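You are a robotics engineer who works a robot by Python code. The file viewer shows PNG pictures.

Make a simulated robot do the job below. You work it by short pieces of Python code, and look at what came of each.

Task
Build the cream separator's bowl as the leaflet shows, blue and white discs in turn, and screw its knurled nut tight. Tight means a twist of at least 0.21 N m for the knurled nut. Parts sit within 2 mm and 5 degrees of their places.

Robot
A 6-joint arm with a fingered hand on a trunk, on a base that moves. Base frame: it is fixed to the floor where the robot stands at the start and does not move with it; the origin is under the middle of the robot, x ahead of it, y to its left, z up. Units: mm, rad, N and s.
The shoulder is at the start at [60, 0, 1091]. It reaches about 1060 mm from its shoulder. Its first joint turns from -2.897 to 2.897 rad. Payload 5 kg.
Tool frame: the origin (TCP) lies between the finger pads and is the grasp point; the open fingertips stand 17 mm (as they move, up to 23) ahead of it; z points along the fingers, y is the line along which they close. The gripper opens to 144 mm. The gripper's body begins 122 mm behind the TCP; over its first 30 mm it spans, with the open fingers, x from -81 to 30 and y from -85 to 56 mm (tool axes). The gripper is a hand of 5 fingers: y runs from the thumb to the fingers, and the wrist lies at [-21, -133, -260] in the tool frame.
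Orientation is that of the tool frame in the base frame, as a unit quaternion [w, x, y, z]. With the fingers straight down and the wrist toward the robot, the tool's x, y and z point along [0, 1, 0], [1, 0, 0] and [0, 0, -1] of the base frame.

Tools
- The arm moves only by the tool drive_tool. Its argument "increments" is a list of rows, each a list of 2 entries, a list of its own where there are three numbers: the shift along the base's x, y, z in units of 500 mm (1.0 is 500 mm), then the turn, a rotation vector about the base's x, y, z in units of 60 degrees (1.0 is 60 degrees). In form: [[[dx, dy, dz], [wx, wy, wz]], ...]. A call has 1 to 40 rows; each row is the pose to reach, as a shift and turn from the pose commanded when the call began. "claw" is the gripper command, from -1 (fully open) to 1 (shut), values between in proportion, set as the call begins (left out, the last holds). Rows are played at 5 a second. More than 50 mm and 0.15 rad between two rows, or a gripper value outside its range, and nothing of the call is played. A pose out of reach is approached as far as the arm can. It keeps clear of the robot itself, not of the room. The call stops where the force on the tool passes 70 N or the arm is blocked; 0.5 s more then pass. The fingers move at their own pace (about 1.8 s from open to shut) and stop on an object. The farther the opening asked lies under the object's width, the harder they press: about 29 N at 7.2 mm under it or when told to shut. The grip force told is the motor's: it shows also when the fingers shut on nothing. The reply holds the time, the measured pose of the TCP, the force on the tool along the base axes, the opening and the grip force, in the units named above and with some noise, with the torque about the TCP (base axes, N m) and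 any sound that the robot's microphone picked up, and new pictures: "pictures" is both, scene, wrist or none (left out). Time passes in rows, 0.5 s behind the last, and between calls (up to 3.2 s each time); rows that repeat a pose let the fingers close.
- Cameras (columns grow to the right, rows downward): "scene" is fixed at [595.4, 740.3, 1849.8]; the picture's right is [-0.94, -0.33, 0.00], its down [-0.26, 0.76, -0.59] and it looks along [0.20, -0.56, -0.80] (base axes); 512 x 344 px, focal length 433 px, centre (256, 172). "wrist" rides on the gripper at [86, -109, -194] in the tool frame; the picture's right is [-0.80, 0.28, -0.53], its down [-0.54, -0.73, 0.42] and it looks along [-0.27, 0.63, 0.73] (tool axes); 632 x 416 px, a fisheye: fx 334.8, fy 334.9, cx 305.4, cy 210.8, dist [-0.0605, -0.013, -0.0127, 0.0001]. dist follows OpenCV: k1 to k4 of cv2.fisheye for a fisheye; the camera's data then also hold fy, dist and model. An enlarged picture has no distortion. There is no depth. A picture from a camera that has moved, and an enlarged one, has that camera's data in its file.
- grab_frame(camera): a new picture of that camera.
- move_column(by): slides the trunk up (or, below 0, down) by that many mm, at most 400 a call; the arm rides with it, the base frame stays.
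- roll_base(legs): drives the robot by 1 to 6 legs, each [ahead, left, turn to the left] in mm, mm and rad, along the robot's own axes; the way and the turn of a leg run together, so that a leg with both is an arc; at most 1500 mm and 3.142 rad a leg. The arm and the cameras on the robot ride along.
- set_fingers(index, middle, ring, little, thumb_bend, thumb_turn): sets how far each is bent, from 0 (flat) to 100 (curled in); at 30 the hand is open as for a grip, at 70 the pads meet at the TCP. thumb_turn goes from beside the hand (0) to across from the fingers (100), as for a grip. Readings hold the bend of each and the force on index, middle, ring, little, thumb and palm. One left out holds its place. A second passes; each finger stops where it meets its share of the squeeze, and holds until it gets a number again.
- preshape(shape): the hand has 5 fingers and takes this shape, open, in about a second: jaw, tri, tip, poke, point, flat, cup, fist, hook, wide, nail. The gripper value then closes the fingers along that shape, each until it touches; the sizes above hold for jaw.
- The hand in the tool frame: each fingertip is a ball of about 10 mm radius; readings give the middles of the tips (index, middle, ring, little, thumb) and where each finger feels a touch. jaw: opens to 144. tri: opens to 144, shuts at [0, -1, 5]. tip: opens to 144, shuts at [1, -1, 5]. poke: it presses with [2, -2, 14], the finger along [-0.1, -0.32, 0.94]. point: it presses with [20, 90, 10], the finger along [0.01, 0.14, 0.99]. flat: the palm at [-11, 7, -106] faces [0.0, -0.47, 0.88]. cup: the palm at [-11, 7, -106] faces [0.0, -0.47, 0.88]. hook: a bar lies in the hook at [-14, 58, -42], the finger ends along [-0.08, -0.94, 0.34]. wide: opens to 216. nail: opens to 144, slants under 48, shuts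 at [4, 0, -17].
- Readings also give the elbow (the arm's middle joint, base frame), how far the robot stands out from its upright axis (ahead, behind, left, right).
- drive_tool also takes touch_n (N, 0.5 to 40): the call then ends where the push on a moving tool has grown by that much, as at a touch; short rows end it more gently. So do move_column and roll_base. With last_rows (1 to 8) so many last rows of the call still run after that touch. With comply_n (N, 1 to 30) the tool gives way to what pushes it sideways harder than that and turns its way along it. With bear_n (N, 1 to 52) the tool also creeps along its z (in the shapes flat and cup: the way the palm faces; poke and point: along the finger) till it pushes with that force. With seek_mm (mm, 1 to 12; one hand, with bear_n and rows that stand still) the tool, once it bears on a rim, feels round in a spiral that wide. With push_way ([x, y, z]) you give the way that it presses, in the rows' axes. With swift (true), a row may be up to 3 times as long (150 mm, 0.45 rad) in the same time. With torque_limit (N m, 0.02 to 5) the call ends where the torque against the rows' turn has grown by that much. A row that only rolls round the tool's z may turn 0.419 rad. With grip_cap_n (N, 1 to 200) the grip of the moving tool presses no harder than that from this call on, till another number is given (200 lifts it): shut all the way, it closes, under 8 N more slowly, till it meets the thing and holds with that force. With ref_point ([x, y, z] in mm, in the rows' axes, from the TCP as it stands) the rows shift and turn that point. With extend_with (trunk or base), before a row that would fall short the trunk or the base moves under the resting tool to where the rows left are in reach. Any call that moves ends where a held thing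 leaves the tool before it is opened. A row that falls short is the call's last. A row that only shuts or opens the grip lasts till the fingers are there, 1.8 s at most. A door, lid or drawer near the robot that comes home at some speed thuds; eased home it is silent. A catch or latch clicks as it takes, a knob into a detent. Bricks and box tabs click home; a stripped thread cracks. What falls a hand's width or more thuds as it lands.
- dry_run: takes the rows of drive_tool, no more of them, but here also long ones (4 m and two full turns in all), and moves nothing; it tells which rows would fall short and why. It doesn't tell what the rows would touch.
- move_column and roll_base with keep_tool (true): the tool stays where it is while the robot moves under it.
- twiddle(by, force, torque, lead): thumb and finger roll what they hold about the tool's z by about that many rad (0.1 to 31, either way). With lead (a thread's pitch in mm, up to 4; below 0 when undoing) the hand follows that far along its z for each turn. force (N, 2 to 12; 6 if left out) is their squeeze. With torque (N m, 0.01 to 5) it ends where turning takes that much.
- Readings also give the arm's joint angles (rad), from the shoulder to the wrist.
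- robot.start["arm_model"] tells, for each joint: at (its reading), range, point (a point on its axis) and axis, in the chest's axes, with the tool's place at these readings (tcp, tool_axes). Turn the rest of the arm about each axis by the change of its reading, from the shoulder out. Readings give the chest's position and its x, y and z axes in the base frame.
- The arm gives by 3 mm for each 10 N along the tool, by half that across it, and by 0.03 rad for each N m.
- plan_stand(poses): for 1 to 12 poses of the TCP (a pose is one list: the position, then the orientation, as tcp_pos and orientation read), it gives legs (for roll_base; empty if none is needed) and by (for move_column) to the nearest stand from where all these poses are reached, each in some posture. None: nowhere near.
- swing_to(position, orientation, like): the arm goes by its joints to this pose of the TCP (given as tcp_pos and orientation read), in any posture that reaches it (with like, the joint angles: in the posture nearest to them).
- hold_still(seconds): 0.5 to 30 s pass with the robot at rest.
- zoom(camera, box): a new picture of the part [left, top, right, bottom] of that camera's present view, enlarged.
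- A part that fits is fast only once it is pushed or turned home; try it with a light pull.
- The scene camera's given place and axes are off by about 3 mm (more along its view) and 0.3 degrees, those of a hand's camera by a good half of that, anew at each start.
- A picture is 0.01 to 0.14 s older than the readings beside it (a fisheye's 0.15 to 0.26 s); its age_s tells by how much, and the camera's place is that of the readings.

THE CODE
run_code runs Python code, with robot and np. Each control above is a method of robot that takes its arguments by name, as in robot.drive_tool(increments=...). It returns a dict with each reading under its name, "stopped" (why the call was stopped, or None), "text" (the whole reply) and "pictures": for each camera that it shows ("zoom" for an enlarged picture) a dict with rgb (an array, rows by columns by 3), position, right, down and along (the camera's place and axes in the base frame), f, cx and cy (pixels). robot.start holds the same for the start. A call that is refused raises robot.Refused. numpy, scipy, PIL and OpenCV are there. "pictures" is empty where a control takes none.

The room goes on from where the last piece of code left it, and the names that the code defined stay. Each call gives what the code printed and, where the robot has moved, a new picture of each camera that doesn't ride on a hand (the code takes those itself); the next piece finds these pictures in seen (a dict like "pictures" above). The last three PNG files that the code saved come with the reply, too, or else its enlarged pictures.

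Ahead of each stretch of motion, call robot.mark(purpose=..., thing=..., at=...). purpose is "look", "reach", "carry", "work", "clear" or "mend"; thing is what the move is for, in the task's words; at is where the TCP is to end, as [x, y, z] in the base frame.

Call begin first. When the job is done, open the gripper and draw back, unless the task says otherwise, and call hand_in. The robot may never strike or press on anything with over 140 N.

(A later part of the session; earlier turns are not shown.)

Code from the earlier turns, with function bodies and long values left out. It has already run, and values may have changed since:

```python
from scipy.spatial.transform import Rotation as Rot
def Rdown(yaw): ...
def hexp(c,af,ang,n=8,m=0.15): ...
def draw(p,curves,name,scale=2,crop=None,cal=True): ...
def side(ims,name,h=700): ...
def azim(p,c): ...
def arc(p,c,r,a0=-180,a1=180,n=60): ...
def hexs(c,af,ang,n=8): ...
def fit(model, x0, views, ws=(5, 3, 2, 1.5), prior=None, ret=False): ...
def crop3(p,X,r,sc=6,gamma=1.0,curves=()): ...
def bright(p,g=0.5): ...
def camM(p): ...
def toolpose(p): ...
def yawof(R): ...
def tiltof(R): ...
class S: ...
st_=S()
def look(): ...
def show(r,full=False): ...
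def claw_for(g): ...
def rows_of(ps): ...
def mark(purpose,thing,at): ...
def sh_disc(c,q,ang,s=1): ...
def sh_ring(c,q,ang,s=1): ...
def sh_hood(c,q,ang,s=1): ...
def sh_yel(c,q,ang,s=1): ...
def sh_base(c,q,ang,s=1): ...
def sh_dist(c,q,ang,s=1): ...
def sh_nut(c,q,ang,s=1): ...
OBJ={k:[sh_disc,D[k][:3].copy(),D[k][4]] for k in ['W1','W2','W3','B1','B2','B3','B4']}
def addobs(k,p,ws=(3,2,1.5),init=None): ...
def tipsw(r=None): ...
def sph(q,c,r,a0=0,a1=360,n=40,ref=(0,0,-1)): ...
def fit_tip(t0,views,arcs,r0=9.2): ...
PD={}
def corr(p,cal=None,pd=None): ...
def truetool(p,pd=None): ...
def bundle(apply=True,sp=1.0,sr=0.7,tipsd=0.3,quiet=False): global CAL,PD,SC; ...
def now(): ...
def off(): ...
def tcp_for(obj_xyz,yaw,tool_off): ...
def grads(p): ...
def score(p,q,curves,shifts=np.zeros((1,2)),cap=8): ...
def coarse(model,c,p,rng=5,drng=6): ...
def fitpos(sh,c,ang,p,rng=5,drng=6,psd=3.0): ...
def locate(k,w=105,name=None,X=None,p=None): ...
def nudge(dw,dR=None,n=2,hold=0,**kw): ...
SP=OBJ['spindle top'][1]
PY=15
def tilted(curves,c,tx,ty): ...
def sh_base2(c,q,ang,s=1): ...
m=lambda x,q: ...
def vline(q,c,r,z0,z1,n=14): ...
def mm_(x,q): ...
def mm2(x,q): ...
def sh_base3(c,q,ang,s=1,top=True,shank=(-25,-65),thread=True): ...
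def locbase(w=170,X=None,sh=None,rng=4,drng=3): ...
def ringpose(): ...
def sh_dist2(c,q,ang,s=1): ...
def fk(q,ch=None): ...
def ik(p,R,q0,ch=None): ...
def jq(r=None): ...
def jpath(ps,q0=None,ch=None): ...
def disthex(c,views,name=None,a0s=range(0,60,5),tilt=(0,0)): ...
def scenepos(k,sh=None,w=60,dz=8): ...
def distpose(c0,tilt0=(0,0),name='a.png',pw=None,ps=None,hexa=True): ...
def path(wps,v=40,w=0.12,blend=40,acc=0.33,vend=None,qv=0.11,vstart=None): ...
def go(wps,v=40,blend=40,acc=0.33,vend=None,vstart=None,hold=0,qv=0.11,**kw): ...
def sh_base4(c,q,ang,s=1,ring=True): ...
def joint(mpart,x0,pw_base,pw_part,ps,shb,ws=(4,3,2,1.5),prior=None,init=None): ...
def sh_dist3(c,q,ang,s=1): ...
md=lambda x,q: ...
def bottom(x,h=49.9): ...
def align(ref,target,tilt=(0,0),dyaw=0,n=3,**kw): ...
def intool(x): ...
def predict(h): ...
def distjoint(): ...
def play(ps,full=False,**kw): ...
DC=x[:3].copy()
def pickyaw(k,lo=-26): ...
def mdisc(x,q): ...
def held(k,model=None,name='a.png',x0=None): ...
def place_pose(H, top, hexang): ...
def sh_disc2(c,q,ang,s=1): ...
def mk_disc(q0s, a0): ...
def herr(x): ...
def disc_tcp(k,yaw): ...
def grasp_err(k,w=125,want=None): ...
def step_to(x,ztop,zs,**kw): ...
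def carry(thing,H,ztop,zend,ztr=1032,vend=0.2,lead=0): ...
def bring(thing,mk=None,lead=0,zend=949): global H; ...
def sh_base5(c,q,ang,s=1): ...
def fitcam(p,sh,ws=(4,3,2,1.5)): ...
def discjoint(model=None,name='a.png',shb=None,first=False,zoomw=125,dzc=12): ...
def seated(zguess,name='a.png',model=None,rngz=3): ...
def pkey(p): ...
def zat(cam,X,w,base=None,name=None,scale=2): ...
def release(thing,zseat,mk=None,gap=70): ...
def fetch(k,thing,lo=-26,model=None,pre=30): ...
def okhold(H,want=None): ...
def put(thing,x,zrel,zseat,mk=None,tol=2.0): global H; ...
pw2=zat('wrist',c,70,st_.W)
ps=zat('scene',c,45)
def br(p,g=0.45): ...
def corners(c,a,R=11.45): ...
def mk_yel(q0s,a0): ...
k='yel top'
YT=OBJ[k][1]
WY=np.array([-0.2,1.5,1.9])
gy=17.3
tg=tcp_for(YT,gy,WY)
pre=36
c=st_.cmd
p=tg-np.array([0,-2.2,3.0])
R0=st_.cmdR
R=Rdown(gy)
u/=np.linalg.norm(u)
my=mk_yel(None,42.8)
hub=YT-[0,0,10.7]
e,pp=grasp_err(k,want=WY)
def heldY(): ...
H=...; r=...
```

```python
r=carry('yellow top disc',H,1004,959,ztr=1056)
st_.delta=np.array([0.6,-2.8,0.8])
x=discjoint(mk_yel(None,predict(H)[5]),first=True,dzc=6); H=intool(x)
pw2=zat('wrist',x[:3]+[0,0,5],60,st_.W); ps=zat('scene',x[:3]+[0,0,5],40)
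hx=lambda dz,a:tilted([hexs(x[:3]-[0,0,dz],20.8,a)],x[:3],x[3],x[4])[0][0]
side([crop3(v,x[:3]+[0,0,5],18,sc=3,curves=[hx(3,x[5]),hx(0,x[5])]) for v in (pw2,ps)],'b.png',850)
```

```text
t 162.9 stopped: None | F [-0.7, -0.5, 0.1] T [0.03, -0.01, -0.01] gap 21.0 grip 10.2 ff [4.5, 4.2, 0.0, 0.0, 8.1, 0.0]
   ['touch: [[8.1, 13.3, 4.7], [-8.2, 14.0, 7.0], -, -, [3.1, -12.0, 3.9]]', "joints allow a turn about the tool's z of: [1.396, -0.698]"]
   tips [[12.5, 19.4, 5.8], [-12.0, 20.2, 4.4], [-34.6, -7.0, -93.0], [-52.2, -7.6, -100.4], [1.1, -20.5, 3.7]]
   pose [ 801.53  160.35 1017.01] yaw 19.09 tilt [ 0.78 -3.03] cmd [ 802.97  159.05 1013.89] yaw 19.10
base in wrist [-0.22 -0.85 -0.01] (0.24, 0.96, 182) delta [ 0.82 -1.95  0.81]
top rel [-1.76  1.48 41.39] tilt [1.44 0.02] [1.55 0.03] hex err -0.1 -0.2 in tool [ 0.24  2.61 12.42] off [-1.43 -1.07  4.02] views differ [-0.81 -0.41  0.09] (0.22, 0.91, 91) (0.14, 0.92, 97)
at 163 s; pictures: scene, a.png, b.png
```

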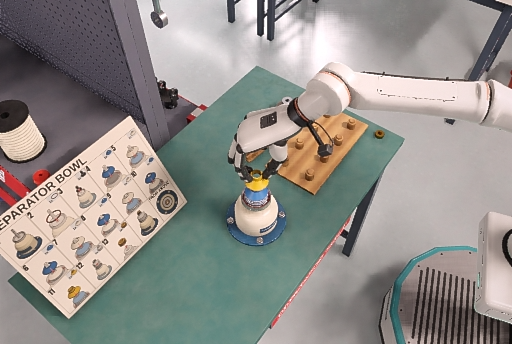

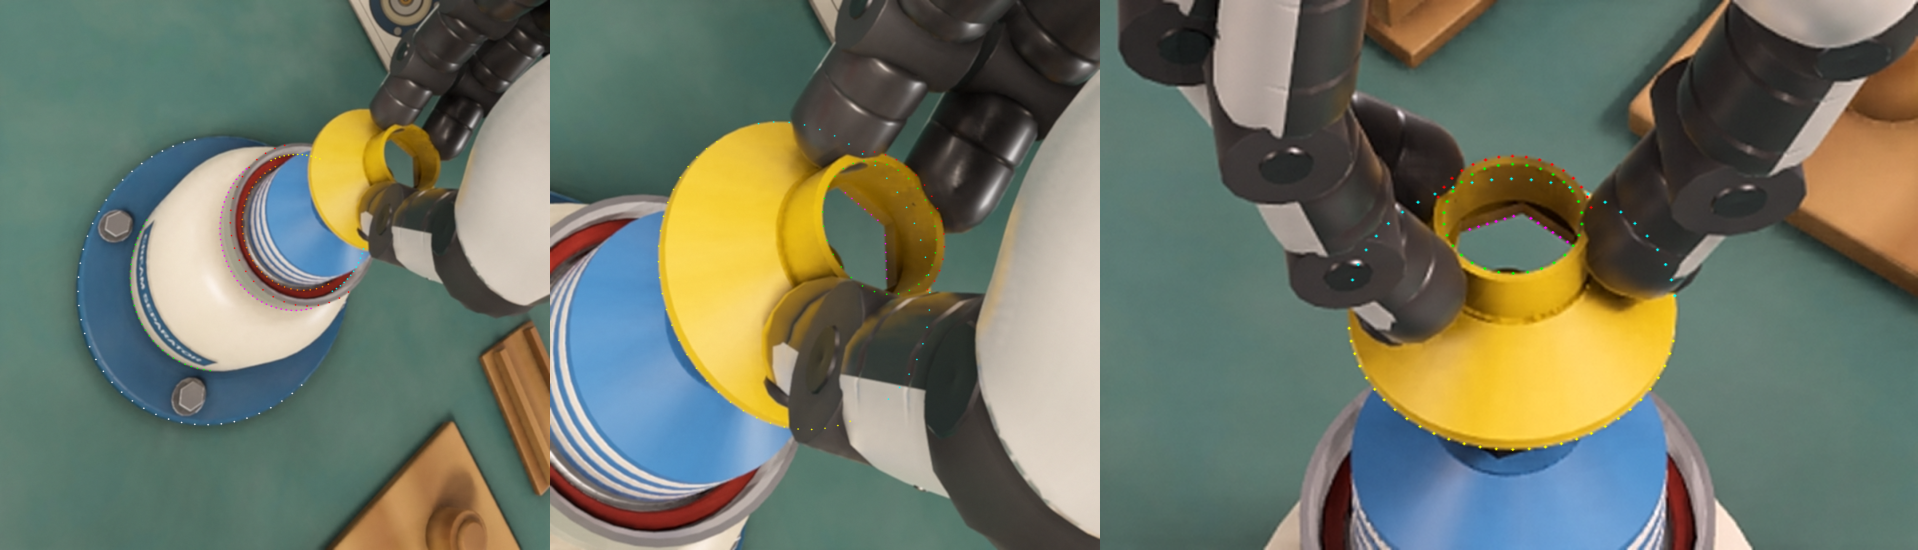

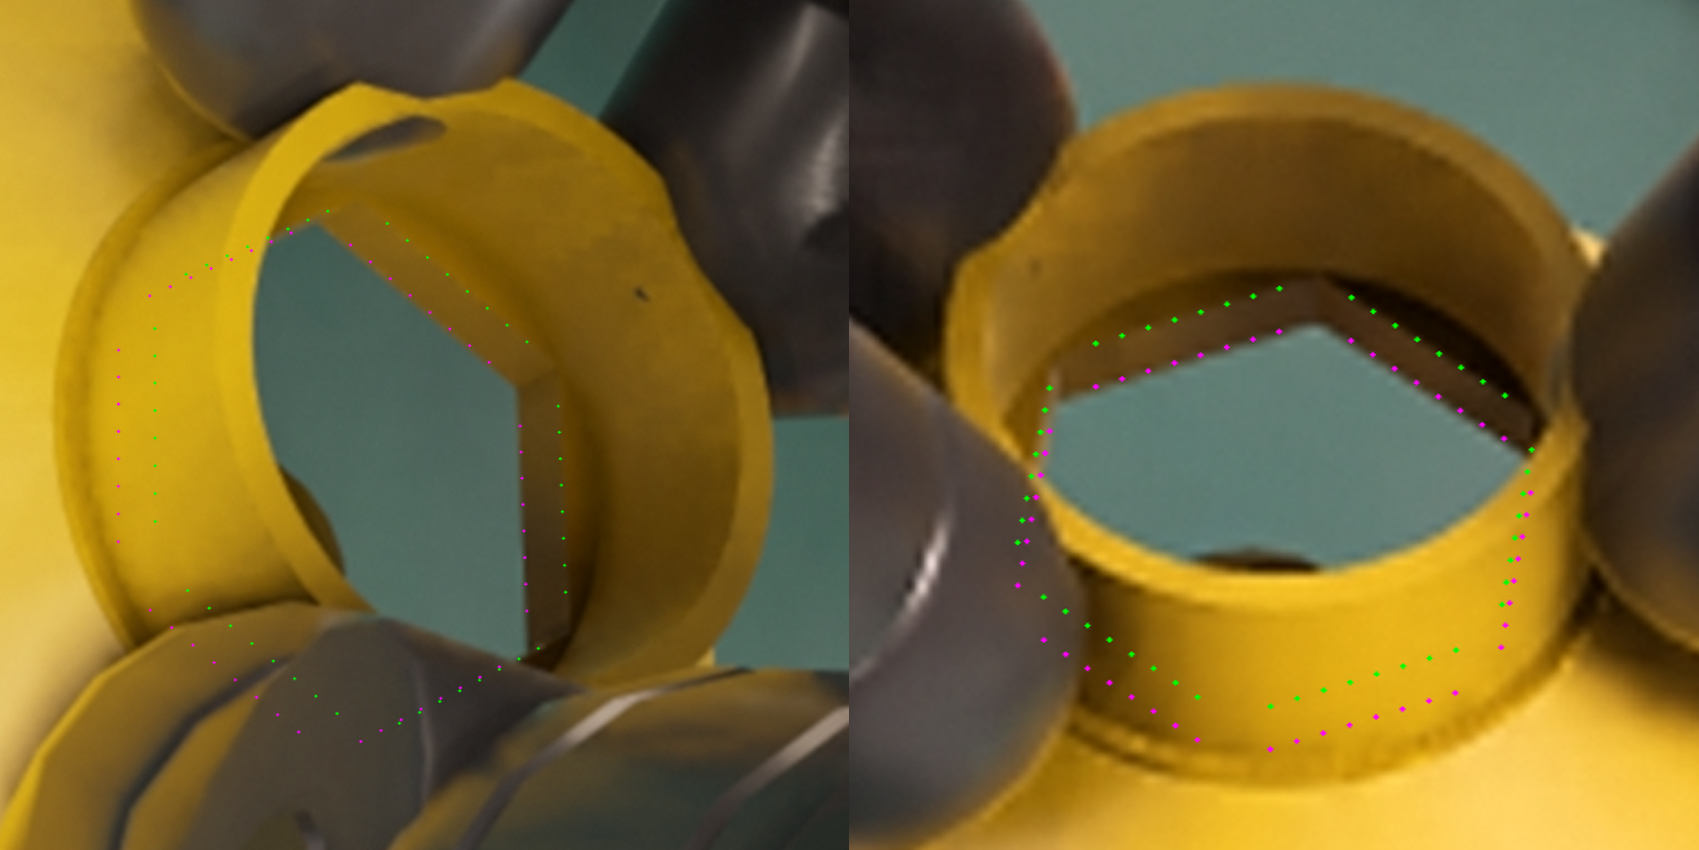

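```python
r=step_to(x,DC[2]+5.5,[(0.7,0.1),(1,0.33),(1,0.63),(1,0.88),(1,1)])
x=discjoint(mk_yel(None,predict(H)[5]),name='b.png',dzc=6); H=intool(x)
if np.hypot(*(x[:2]-DC[:2]))<2.6 and abs(herr(x))<3.5 and np.hypot(*x[3:5])<2.5:
    L=x[2]-959.8; zs=[z for z in (0.5,2.5,5,7.5) if z<L-0.5]+[L]
    r=step_to(x,959.8,[(1,z/L) for z in zs],touch_n=5)
    x=discjoint(mk_yel(None,predict(H)[5]),name='a.png',dzc=6); H=intool(x)
```

```text
shift [ 1.76 -1.16  0.03] turn [-1.49 -0.03  0.  ]
t 164.2 stopped: None | F [-0.1, 0.6, -0.2] T [-0.01, 0.01, 0.04] gap 21.0 grip 9.7 ff [4.4, 4.2, 0.0, 0.1, 8.0, 0.0]
   ['touch: [[8.6, 14.2, 4.4], [-8.3, 13.8, 8.2], -, -, [2.2, -11.6, 4.0]]', "joints allow a turn about the tool's z of: [1.396, -0.873]"]
   tips [[12.5, 19.4, 5.8], [-12.0, 20.2, 4.4], [-34.6, -7.0, -93.0], [-52.2, -7.6, -100.4], [1.1, -20.5, 3.7]]
   pose [803.84 158.74 980.35] yaw 19.02 tilt [-0.72 -3.01] cmd [804.73 157.89 978.03] yaw 19.17
base in wrist [-1.02 -0.16 -2.41] (0.24, 0.93, 181) delta [ 1.03 -2.2   3.31]
top rel [0.13 0.46 6.54] tilt [-0.17 -0.04] [-0.22 -0.01] hex err -1.1 -1.0 in tool [ 0.26  2.48 12.17] off [-1.15 -0.59  4.81] views differ [-1.29  0.77 -0.81] (0.22, 0.87, 92) (0.24, 0.88, 100)
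shift [-0.13 -0.46  0.  ] turn [0. 0. 0.]
t 166.2 stopped: stopped in row 5: the force on the tool changed by as much as was asked; the commanded pose now lies on the row's line, as far along as the tool got | F [-3.2, -1.3, 2.7] T [-0.04, -0.05, -0.01] gap 17.6 grip 10.3 ff [2.8, 2.0, 0.0, 0.1, 4.1, 0.0]
   ['touch: [[9.9, 14.3, 4.9], [-7.8, 13.3, 5.3], -, -, [0.3, -9.0, 4.2]]', "joints allow a turn about the tool's z of: [1.396, -0.873]", "stopped in row 5: the force on the tool changed by as much as was asked; the commanded pose now lies on the row's line, as far along as the tool got"]
   tips [[12.6, 17.9, 4.7], [-13.5, 17.0, 4.2], [-35.6, -6.5, -93.3], [-53.3, -7.9, -99.5], [0.0, -15.8, 3.1]]
   pose [803.25 158.83 973.1 ] yaw 19.06 tilt [-0.66 -2.97] cmd [804.6  157.43 970.61] yaw 19.17
base in wrist [-0.49  1.62  2.08] (0.21, 0.94, 179) delta [ 0.23 -3.05  0.41]
top rel [ 0.55  0.95 -4.63] tilt [-0.57  0.28] [0.06 0.23] hex err 4.0 4.2 in tool [ 1.78  3.91 13.85] off [-1.53 -1.53  2.72] views differ [-0.41  0.12 -0.18] (0.22, 0.85, 80) (0.22, 0.89, 83)
at 167 s; pictures: scene, b.png, a.png
```

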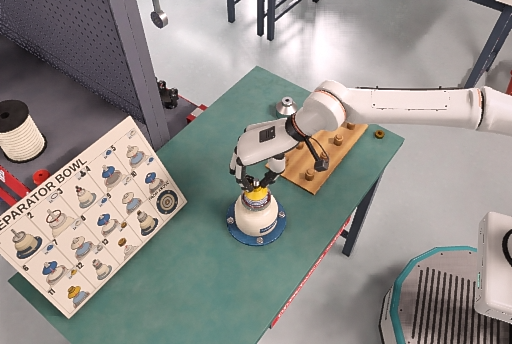

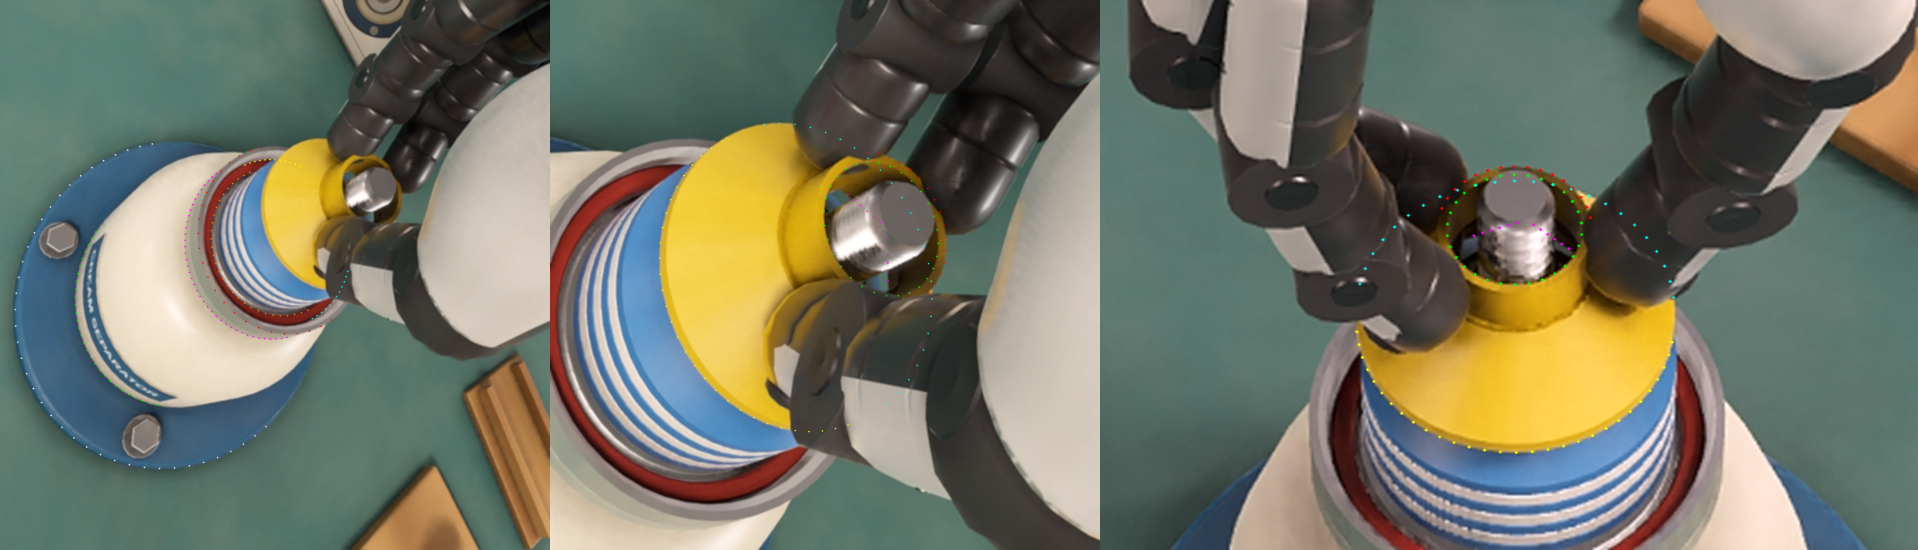

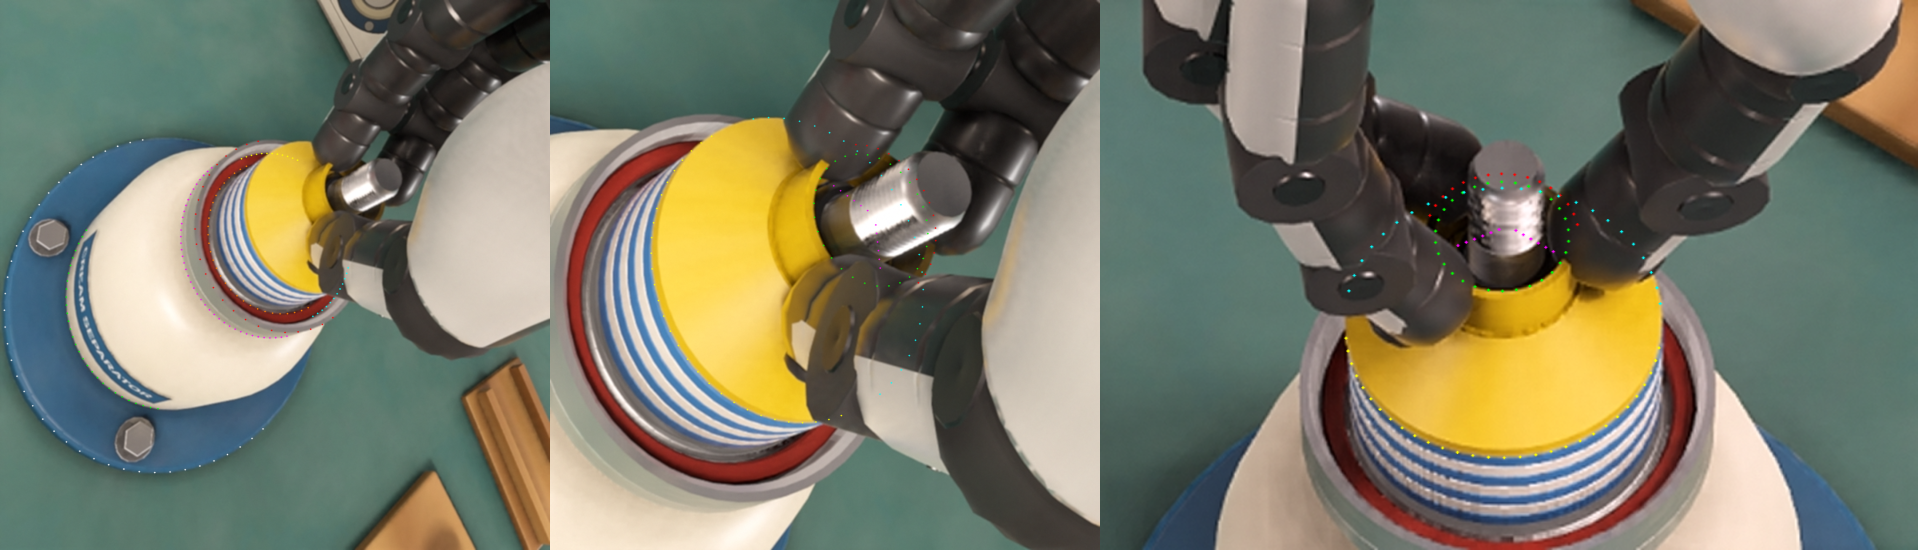

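```python
xs8,ok=release('yellow top disc',959.2,mk_yel,gap=86); print(ok)
print(st_.last['text'])
```

```text
t 168.8 stopped: None | F [0.4, 0.5, -0.2] T [0.0, 0.01, -0.05] gap 84.2 grip 0.0 ff [0.0, 0.0, 0.1, 0.0, 0.1, 0.1]
   ['mean force: [-0.31, -0.36, 2.57]', "joints allow a turn about the tool's z of: [1.396, -0.873]"]
   tips [[12.7, 53.0, 6.0], [-11.7, 53.2, 5.6], [-35.2, -9.9, -77.8], [-50.1, -12.2, -87.1], [-0.1, -53.9, 4.6]]
   pose [803.16 158.84 973.13] yaw 19.05 tilt [-0.68 -2.98] cmd [804.6  157.43 970.61] yaw 19.17
base in wrist [-0.42  0.21  0.14] (0.24, 0.95, 172) delta [ 0.24 -3.14  0.09]
joint [805.97 158.25 959.35  -0.09  -0.06  50.96] cam [ 0.05 -0.02 -0.21] sd [0.03 0.03 0.06 0.04 0.04 0.9 ] med 0.23 in 0.94
seat: top [805.97 158.25 959.35] tilt [-0.09 -0.06] hex 50.95847144693841
True
time: 168.8
tcp_pos: [804.0, 156.4, 973.6]
orientation: [0.026, 0.581, 0.814, 0.01]
contact_force: [0.4, 0.5, -0.2]
mean force: [-0.31, -0.36, 2.57]
torque: [0.0, 0.01, -0.05]
finger_gap: 84.2
grip_force: 0.0
shape: tri
bend: [46.0, 46.0, 95.0, 96.0, 47.0, 100.0]
finger forces: [0.0, 0.0, 0.1, 0.0, 0.1, 0.1]
fingertips: [[12.7, 53.0, 6.0], [-11.7, 53.2, 5.6], [-35.2, -9.9, -77.8], [-50.1, -12.2, -87.1], [-0.1, -53.9, 4.6]]
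joint angles: [-0.157, 0.501, 0.0, 1.211, -0.098, 0.866, -0.475]
elbow: [264.2, 32.4, 1249.1]
joints allow a turn about the tool's z of: [1.396, -0.873]
trunk travel left (down, up): [-365.0, 225.0]
robot x, y, heading: [0.0, -3.2, -0.002]
stands out: [901.0, 319.0, 319.0, 319.0]
chest position: [1.2, 0.8, 956.9]
chest axes: [[1.0, 0.0, -0.0015], [0.0, 1.0, -0.0007], [0.0015, 0.0007, 1.0]]
at 169 s; pictures: scene, a.png
```

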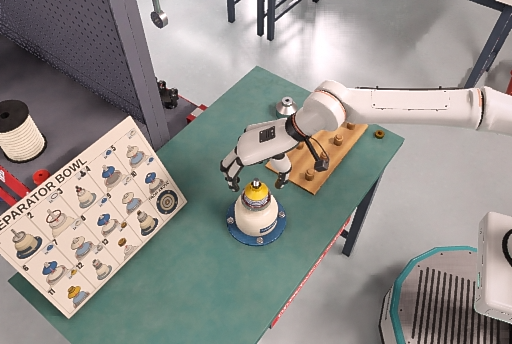

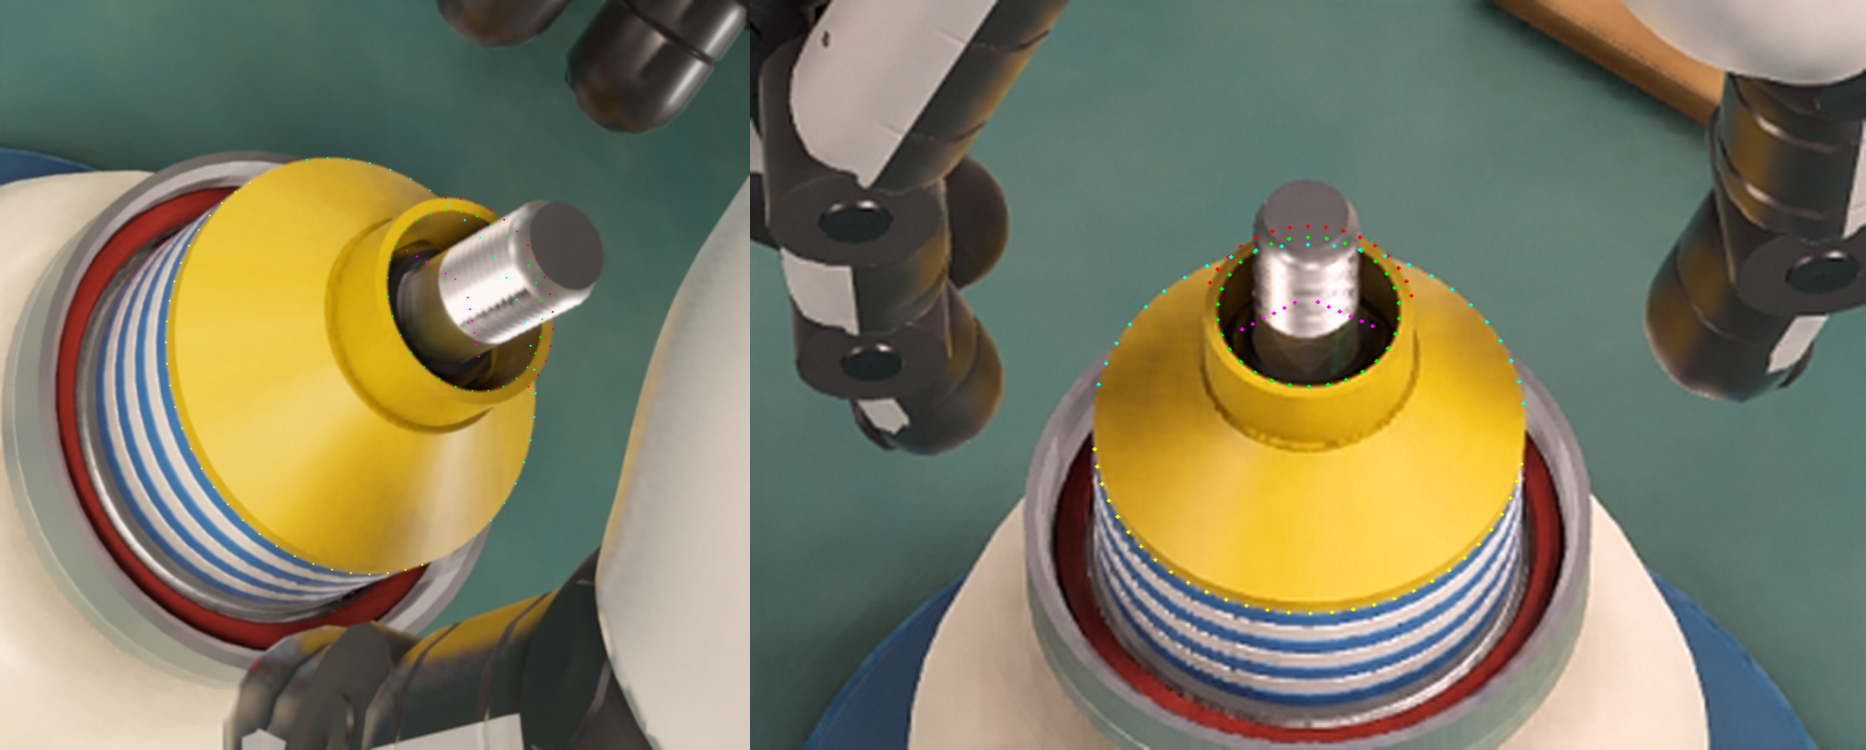

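```python
st_.cmd[2]=968.5
k='hood top'; HT=OBJ[k][1]; WH=np.array([-0.3,0.3,-34.6]); gy=-5; tg=tcp_for(HT,gy,WH); pre=33; print(tg)
def sh_hood2(c,q,ang,s=1): return [arc(q,c,7.26,n=24),arc(q,c-[0,0,31.03],35.47,-110,110,40),arc(q,c-[0,0,13.83],17.62,-80,80,24),arc(q,c-[0,0,0.64],17.62,100,260,16),arc(q,c-[0,0,61.95],35.47,-70,70,24)]
OBJ[k][0]=sh_hood2
mark('reach','steel hood',tg)
c=st_.cmd; p=tg-np.array([0,-2.0,3.0]); R=Rdown(gy); u=(p-c)[:2]; u/=np.linalg.norm(u)
wps=[((c[0],c[1],1035),Rdown(18)),((c[0]+u[0]*80,c[1]+u[1]*80,1030),Rdown(14)),(p+[0,0,pre+65],R),(p+[0,0,pre],R)]
ps_=path(wps,blend=30,vend=0.2); print(len(ps_),st_.Q[:,2].min(),robot.dry_run(increments=rows_of(ps_))['text'].split('\n')[0])
if st_.Q[:,2].min()>0.5:
    r=play(ps_)
    st_.delta=np.array([0.3,-1.8,1.0])
    e,pp=grasp_err(k,140,want=WH)
    draw(pp,[C for C,T in sh_hood2(HT,corr(pp),0)],'a.png',1.3)
```

```text
[ 846.54 -262.15  827.63]
19 0.7905499306728314 every row is in reach
t 173.5 stopped: None | F [0.1, -0.2, 0.0] T [-0.01, -0.03, 0.02] gap 84.2 grip 0.2 ff [0.1, 0.1, 0.0, 0.1, 0.1, 0.0]
   ["joints allow a turn about the tool's z of: [1.222, -0.349]"]
   tips [[12.7, 53.0, 6.0], [-11.7, 53.2, 5.6], [-35.2, -9.9, -77.8], [-50.1, -12.2, -87.1], [-0.1, -53.9, 4.6]]
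   pose [ 847.67 -258.85  860.03] yaw -5.20 tilt [ 0.23 -0.  ] cmd [ 846.54 -260.15  857.63] yaw -5.00
locate hood top [-0.2   0.95 -0.12] (0.24, 0.86, 107)
top in tool [-0.98 -1.27 -1.08] move [ -1.63  -0.41 -33.52] off [ 1.63 -1.46  3.52]
at 174 s; pictures: scene, a.png
```

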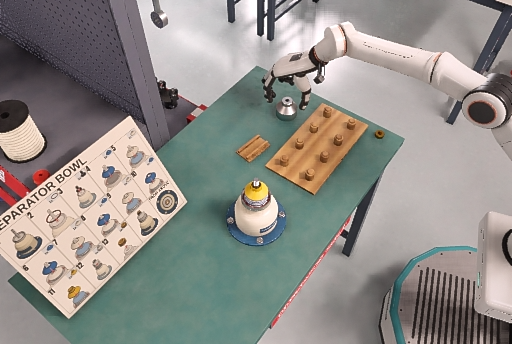

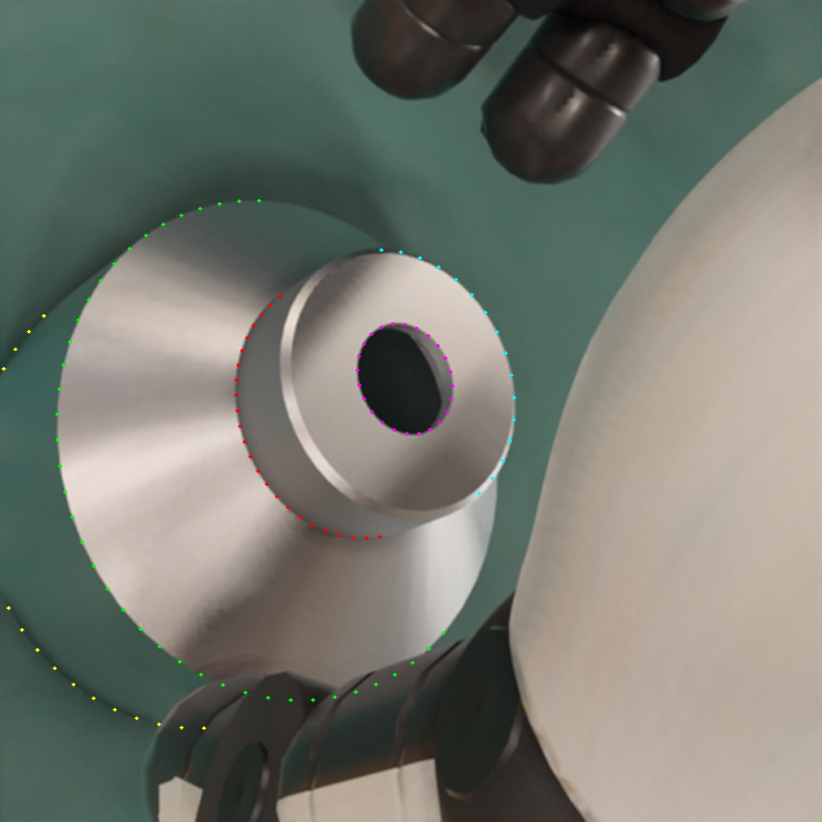

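```python
r=play([(st_.cmd+np.array([e[0]*t,e[1]*t,e[2]*f]),st_.cmdR) for t,f in [(0.7,0.12),(1,0.4),(1,0.7),(1,0.91),(1,1)]])
def grasp_err2(k,w,want,dz):
    sh,c,ang=OBJ[k]; d,p=locate(k,w,X=c-[0,0,dz]); tp,tR=now(); it=tR.inv().apply(c+d-tp)
    PD[pkey(p)][:3]-=d; now(); e=tR.apply(it-want); print('top in tool',it,'move',e,'off',off()); return e,p
e,pp=grasp_err2(k,190,WH,30)
mhd=lambda x,q:tilted(sh_hood2(x[:3],q,0),x[:3],x[3],x[4])
if np.linalg.norm(e)<4 and max(r['finger forces'])<1.5:
    r=nudge(e*0.7,n=1,hold=4,claw=1,grip_cap_n=14)
    now(); p=zat('wrist',HT-[0,0,30],190,st_.W); c1=fitpos(sh_hood2,HT,0,p,4,1.5)[0]
    xw,s_=fit(mhd,[*c1,0,0],[p],ws=(5,4,3,2,1.5),prior=lambda x:(x[:3]-c1)/1.5); H=intool(xw); print(xw,s_,H[0])
    ps=zat('scene',HT-[0,0,30],70); side([draw(p,[C for C,T in mhd(xw,corr(p))],None),draw(ps,[],None)],'a.png')
```

```text
t 174.8 stopped: None | F [0.5, 1.0, -0.5] T [0.03, 0.04, -0.01] gap 84.2 grip 0.1 ff [0.0, 0.0, 0.0, 0.1, 0.0, 0.1]
   ["joints allow a turn about the tool's z of: [1.222, -0.524]"]
   tips [[12.7, 53.0, 6.0], [-11.7, 53.2, 5.6], [-35.2, -9.9, -77.8], [-50.1, -12.2, -87.1], [-0.1, -53.9, 4.6]]
   pose [ 843.87 -259.27  826.99] yaw -5.10 tilt [0.2  0.05] cmd [ 844.91 -260.55  824.11] yaw -5.00
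locate hood top [ 0.48 -1.39 -1.34] (0.23, 0.93, 113)
top in tool [ -1.46   3.04 -32.78] move [ 2.62 -1.39 -1.82] off [-1.02 -0.08  5.35]
t 176.3 stopped: None | F [-0.8, -0.2, -0.1] T [-0.02, 0.0, -0.02] gap 63.6 grip 14.2 ff [5.2, 5.5, 0.0, 0.0, 10.5, 0.1]
   ['mean force: [0.06, 0.07, -0.29]', 'touch: [[10.7, 33.3, 5.9], [-10.0, 35.0, 5.9], -, -, [-1.5, -35.9, 3.1]]', "joints allow a turn about the tool's z of: [1.222, -0.524]"]
   tips [[12.0, 42.5, 5.8], [-12.3, 42.8, 6.1], [-34.9, -10.3, -81.6], [-51.2, -12.0, -90.8], [-0.5, -43.3, 4.2]]
   pose [ 846.82 -259.44  826.19] yaw -5.09 tilt [0.06 0.01] cmd [ 846.75 -261.53  822.83] yaw -5.00
[ 847.13 -261.17  864.92    0.16    0.06] (0.08, 0.88, 102) [ -0.31   0.32 -36.26]
at 176 s; pictures: scene, a.png
```

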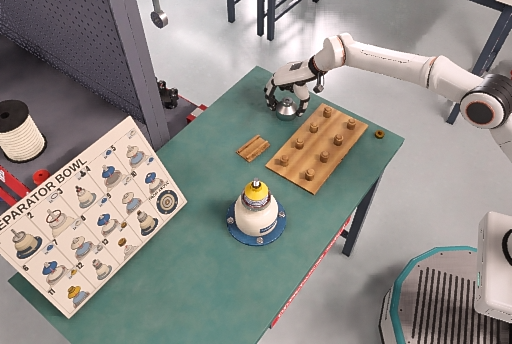

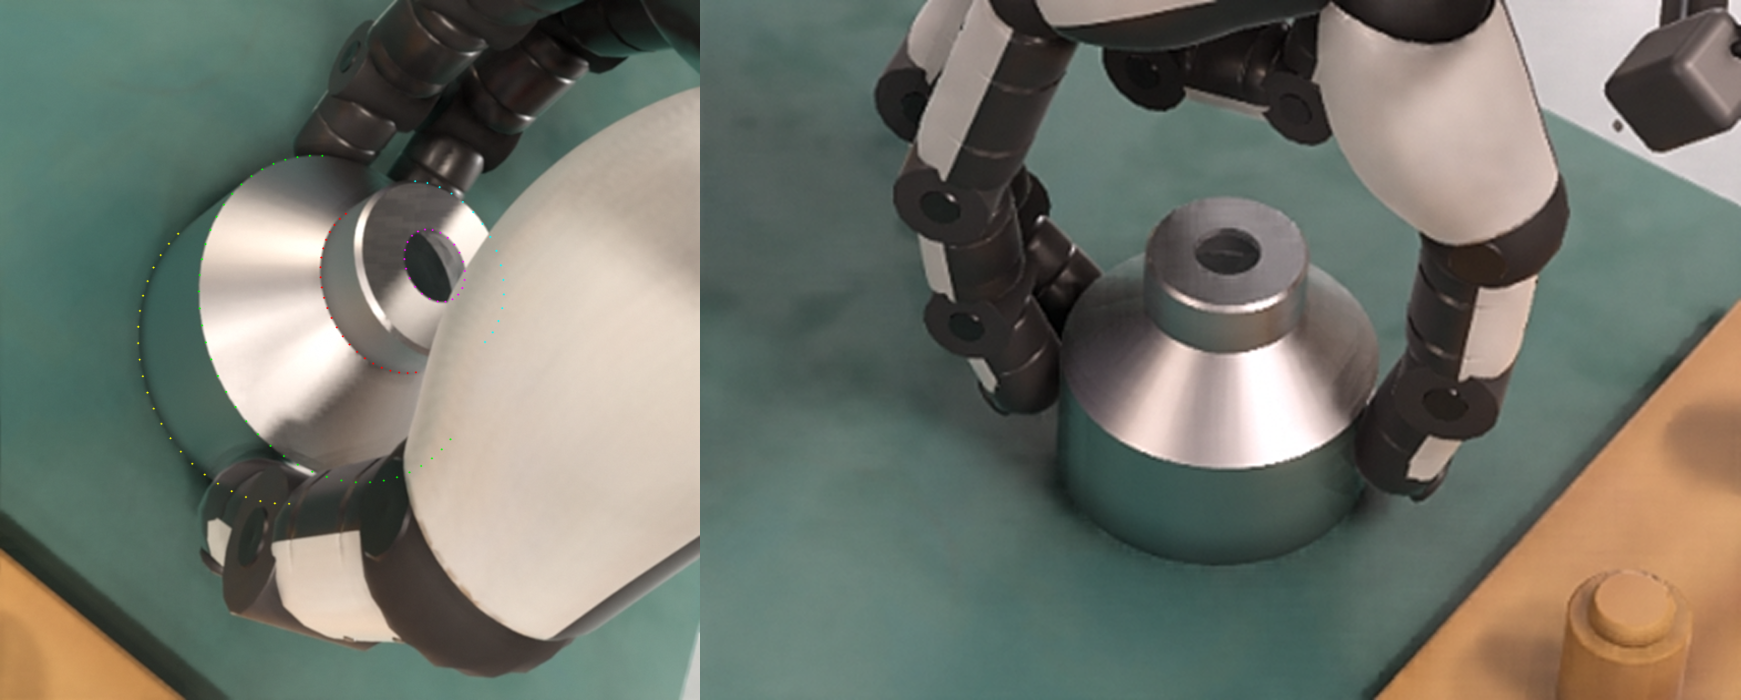

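```python
def place_round(H,top,yaw=None):
    yaw=PY if yaw is None else yaw
    R=Rdown(yaw); z=(R*H[1]).apply([0,0,1]); R=Rot.from_rotvec(np.cross(z,[0,0,1]))*R
    return np.array(top)-R.apply(H[0]),R
oS=np.array([-0.3,-2.0,2.5])
p,R=place_round(H,[SP[0],SP[1],1019]); mark('carry','steel hood',p-[0,0,42]); p=p-oS; c=st_.cmd; R0=st_.cmdR
u=(c-p)[:2]; u/=np.linalg.norm(u)
wps=[(c+[0,0,75],R0),((p[0]+u[0]*130-10,p[1]+u[1]*130,1052),Rdown(11)),((p[0],p[1],1055),R),(p,R)]
ps_=path(wps,blend=30,vend=0.2,vstart=0.2); print(len(ps_),st_.Q[:,2].min())
def hoodjoint(name='a.png',first=False):
    shb=lambda c,q,a,s=1:sh_base4(c,q,a,ring=False)+[arc(q,c+[0,0,807.2-991.28],83.63,-100,100,40)]
    model=lambda x,q:mhd(x[:5],q)
    return discjoint(model,name=name,shb=shb,first=first,zoomw=190,dzc=30)
if st_.Q[:,2].min()>0.5:
    r=play(ps_); st_.delta=np.array([0.6,-2.8,0.8])
    x=hoodjoint(first=True); H=intool(x)
    print('bottom rel',bottom(x,61.95)-SP)
```

```text
21 0.8482466573300323
t 181.6 stopped: None | F [-0.4, 0.6, -1.0] T [0.04, -0.03, -0.02] gap 61.7 grip 14.0 ff [6.6, 6.7, 0.0, 0.0, 13.0, 0.1]
   ['touch: [[10.8, 33.9, 4.6], [-9.2, 34.4, 5.3], -, -, [-0.8, -35.5, 3.9]]', "joints allow a turn about the tool's z of: [1.222, -0.873]"]
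   tips [[11.4, 41.0, 5.0], [-12.2, 41.2, 4.9], [-35.2, -5.9, -92.3], [-51.6, -8.5, -99.4], [0.9, -43.9, 5.4]]
   pose [805.38 160.98 982.52] yaw 15.12 tilt [-0.07  0.11] cmd [806.27 160.11 980.24] yaw 15.00
base in wrist [ 0.84 -1.71 -0.37] (0.23, 0.95, 135) delta [-0.24 -1.09  1.17]
top rel [-1.19  1.62 55.36] tilt [ 0.1  -0.37] [-0.19 -0.38] hex err -20.3 -20.3 in tool [ -0.31   0.59 -35.81] off [-1.83 -0.63  3.57] views differ [-0.7  -0.42  0.12] (0.09, 0.88, 99) (0.24, 0.86, 132)
bottom rel [ -0.74   1.39 -33.61]
at 182 s; pictures: scene, a.png
```

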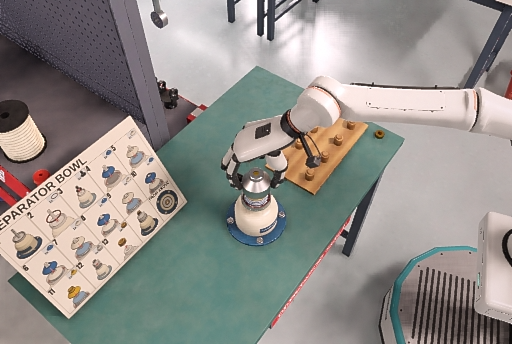

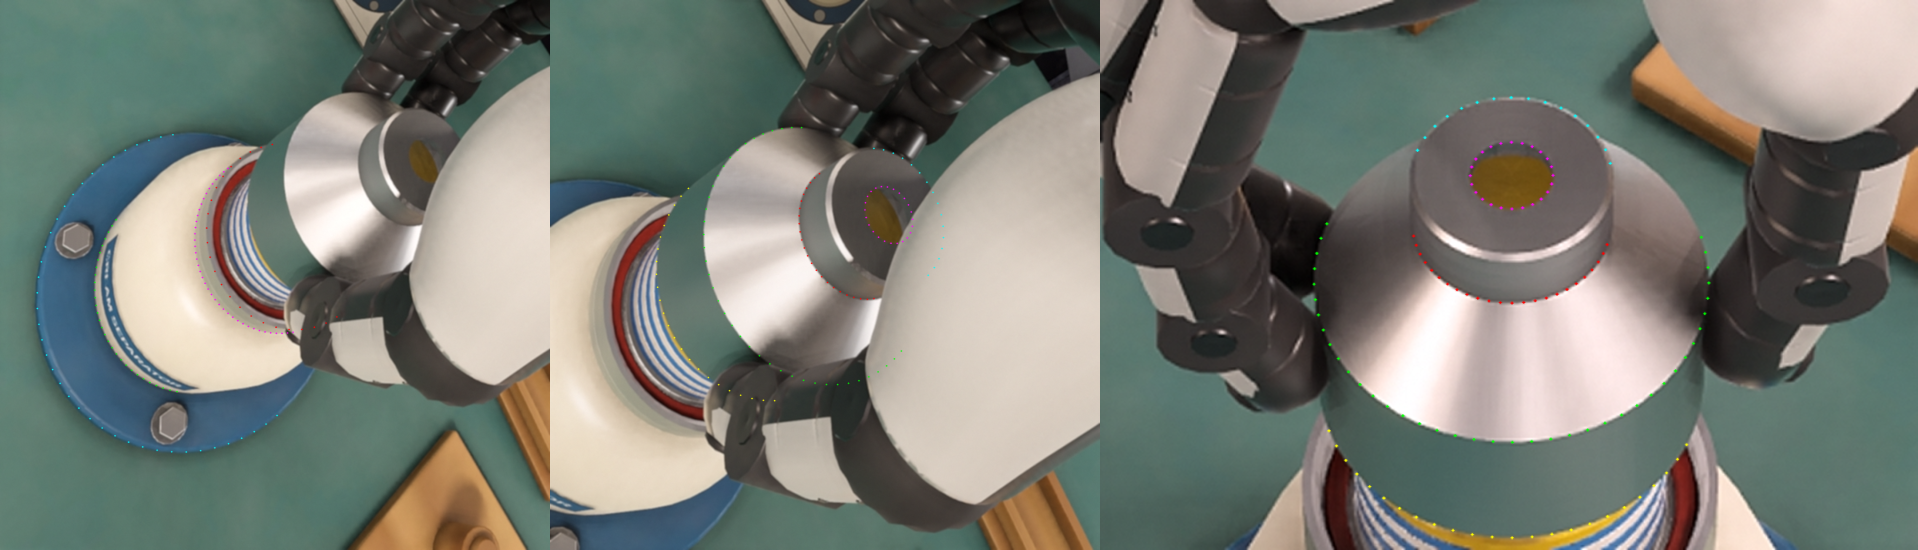

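```python
def step_round(x,ztop,zs,**kw):
    tp,tR=now(); tl=x[3:5] if np.hypot(*x[3:5])>0.9 else (0,0)
    dR=Rot.from_rotvec(np.radians([-tl[0],-tl[1],0]))
    dv=np.array([SP[0],SP[1],x[2]])+dR.apply(tp-x[:3])-tp; print('shift',dv,'turn',np.degrees(dR.as_rotvec()))
    return play([(st_.cmd+dv*t-[0,0,(x[2]-ztop)*f],Rot.from_rotvec(dR.as_rotvec()*t)*st_.cmdR) for t,f in zs],**kw)
r=step_round(x,997.5,[(0.8,0.12),(1,0.4),(1,0.72),(1,0.92),(1,1)])
x=hoodjoint(); H=intool(x); print('top rel',x[:3]-SP,'bottom rel',bottom(x,61.95)-SP)
```

```text
shift [ 1.14 -1.44  0.  ] turn [0. 0. 0.]
t 183.0 stopped: None | F [-0.1, -0.2, -1.0] T [-0.01, 0.01, -0.03] gap 61.7 grip 13.7 ff [6.4, 6.6, 0.0, 0.1, 12.8, 0.0]
   ['touch: [[10.4, 34.1, 6.4], [-9.2, 34.1, 4.6], -, -, [-1.8, -35.3, 3.8]]', "joints allow a turn about the tool's z of: [1.222, -0.873]"]
   tips [[11.4, 41.0, 5.0], [-12.2, 41.2, 4.9], [-35.2, -5.9, -92.3], [-51.6, -8.5, -99.4], [0.9, -43.9, 5.4]]
   pose [806.14 159.79 959.47] yaw 15.00 tilt [0.1  0.06] cmd [807.41 158.67 958.13] yaw 15.00
base in wrist [-1.06  1.08 -1.13] (0.05, 0.98, 119) delta [ 0.12 -2.59  2.41]
top rel [ 0.32 -0.31 33.  ] tilt [ 0.23 -0.31] [-0.03 -0.35] hex err -20.4 -20.4 in tool [ -0.3    0.64 -35.75] off [-1.48 -1.05  3.38] views differ [-0.32  0.42 -0.37] (0.2, 0.9, 101) (0.23, 0.83, 129)
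top rel [ 0.37 -0.5   5.98] bottom rel [  0.72  -0.39 -55.96]
at 183 s; pictures: scene, a.png
```

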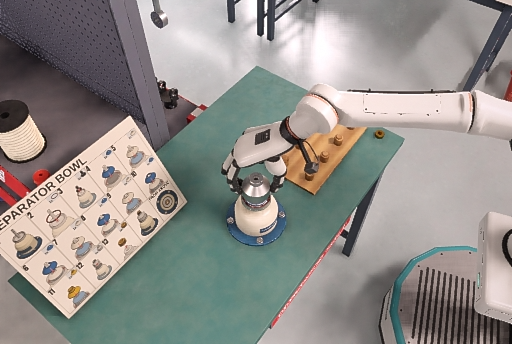

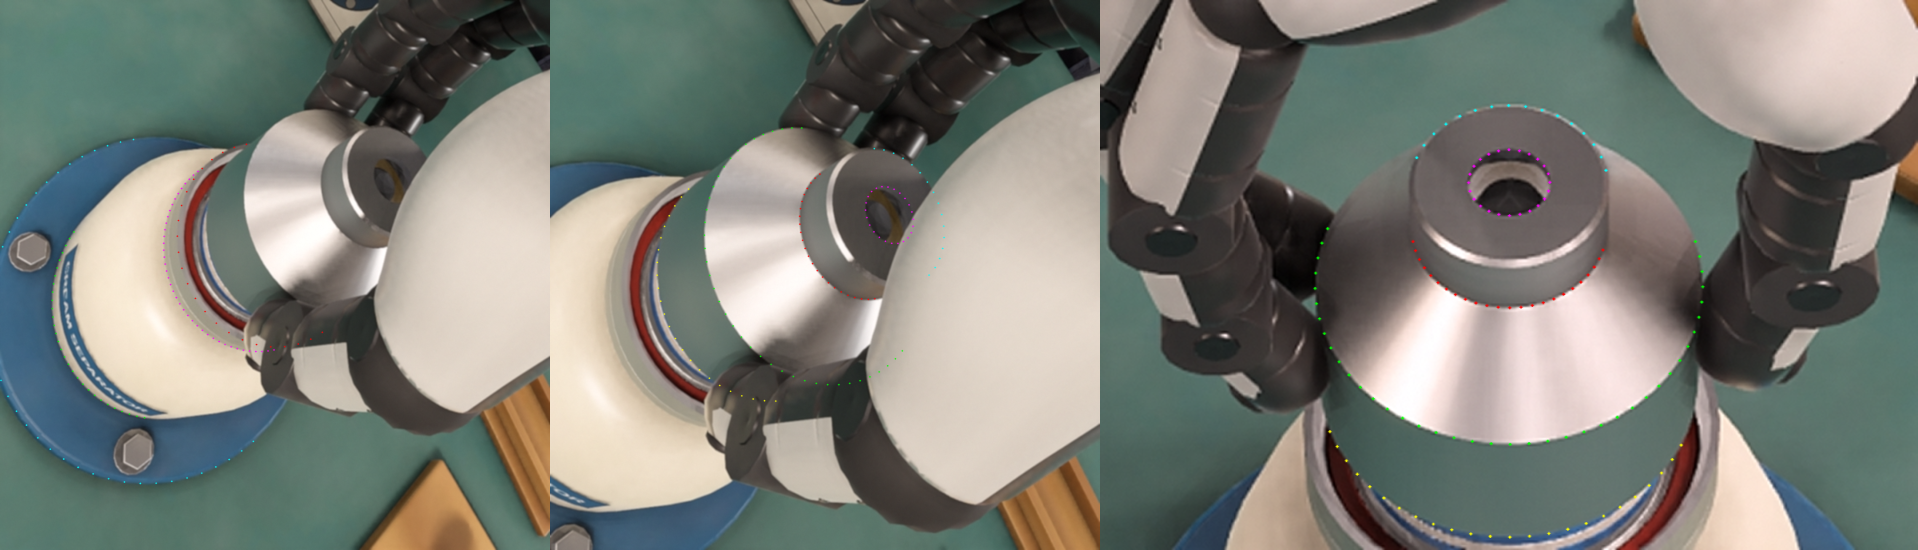

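```python
zend=975.8; L=x[2]-zend; zs=[1,3.5,7,11,15,18,20,L]
r=step_round(x,zend,[(1,z/L) for z in zs],touch_n=6)
x=hoodjoint(); H=intool(x); print('top rel',x[:3]-SP,'bottom rel',bottom(x,61.95)-SP)
```

```text
shift [-0.37  0.5   0.  ] turn [0. 0. 0.]
t 185.0 stopped: stopped in row 8: the force on the tool changed by as much as was asked; the commanded pose now lies on the row's line, as far along as the tool got | F [-1.0, 0.3, 2.3] T [0.01, -0.01, 0.02] gap 61.3 grip 13.4 ff [6.6, 6.8, 0.0, 0.1, 13.5, 0.0]
   ['touch: [[10.8, 32.6, 5.9], [-9.2, 33.9, 5.0], -, -, [-1.3, -35.7, 5.0]]', "joints allow a turn about the tool's z of: [1.396, -0.873]", "stopped in row 8: the force on the tool changed by as much as was asked; the commanded pose now lies on the row's line, as far along as the tool got"]
   tips [[11.4, 41.0, 5.0], [-12.2, 41.2, 4.9], [-35.2, -5.9, -92.3], [-51.6, -8.5, -99.4], [0.9, -43.9, 5.4]]
   pose [805.12 160.21 948.24] yaw 15.05 tilt [0.08 0.08] cmd [807.05 159.17 946.9 ] yaw 15.00
base in wrist [-1.83  0.49  2.2 ] (0.05, 0.97, 112) delta [ 1.63 -2.66 -0.16]
top rel [ 0.55 -0.34 19.45] tilt [ 0.09 -0.18] [ 0.07 -0.24] hex err -20.4 -20.4 in tool [ -0.14   0.55 -35.66] off [-0.78 -1.72  1.14] views differ [-0.47 -0.1  -0.04] (0.24, 0.89, 105) (0.21, 0.86, 127)
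top rel [ 0.59 -0.52 -7.57] bottom rel [  0.81  -0.44 -69.52]
at 185 s; pictures: scene, a.png
```

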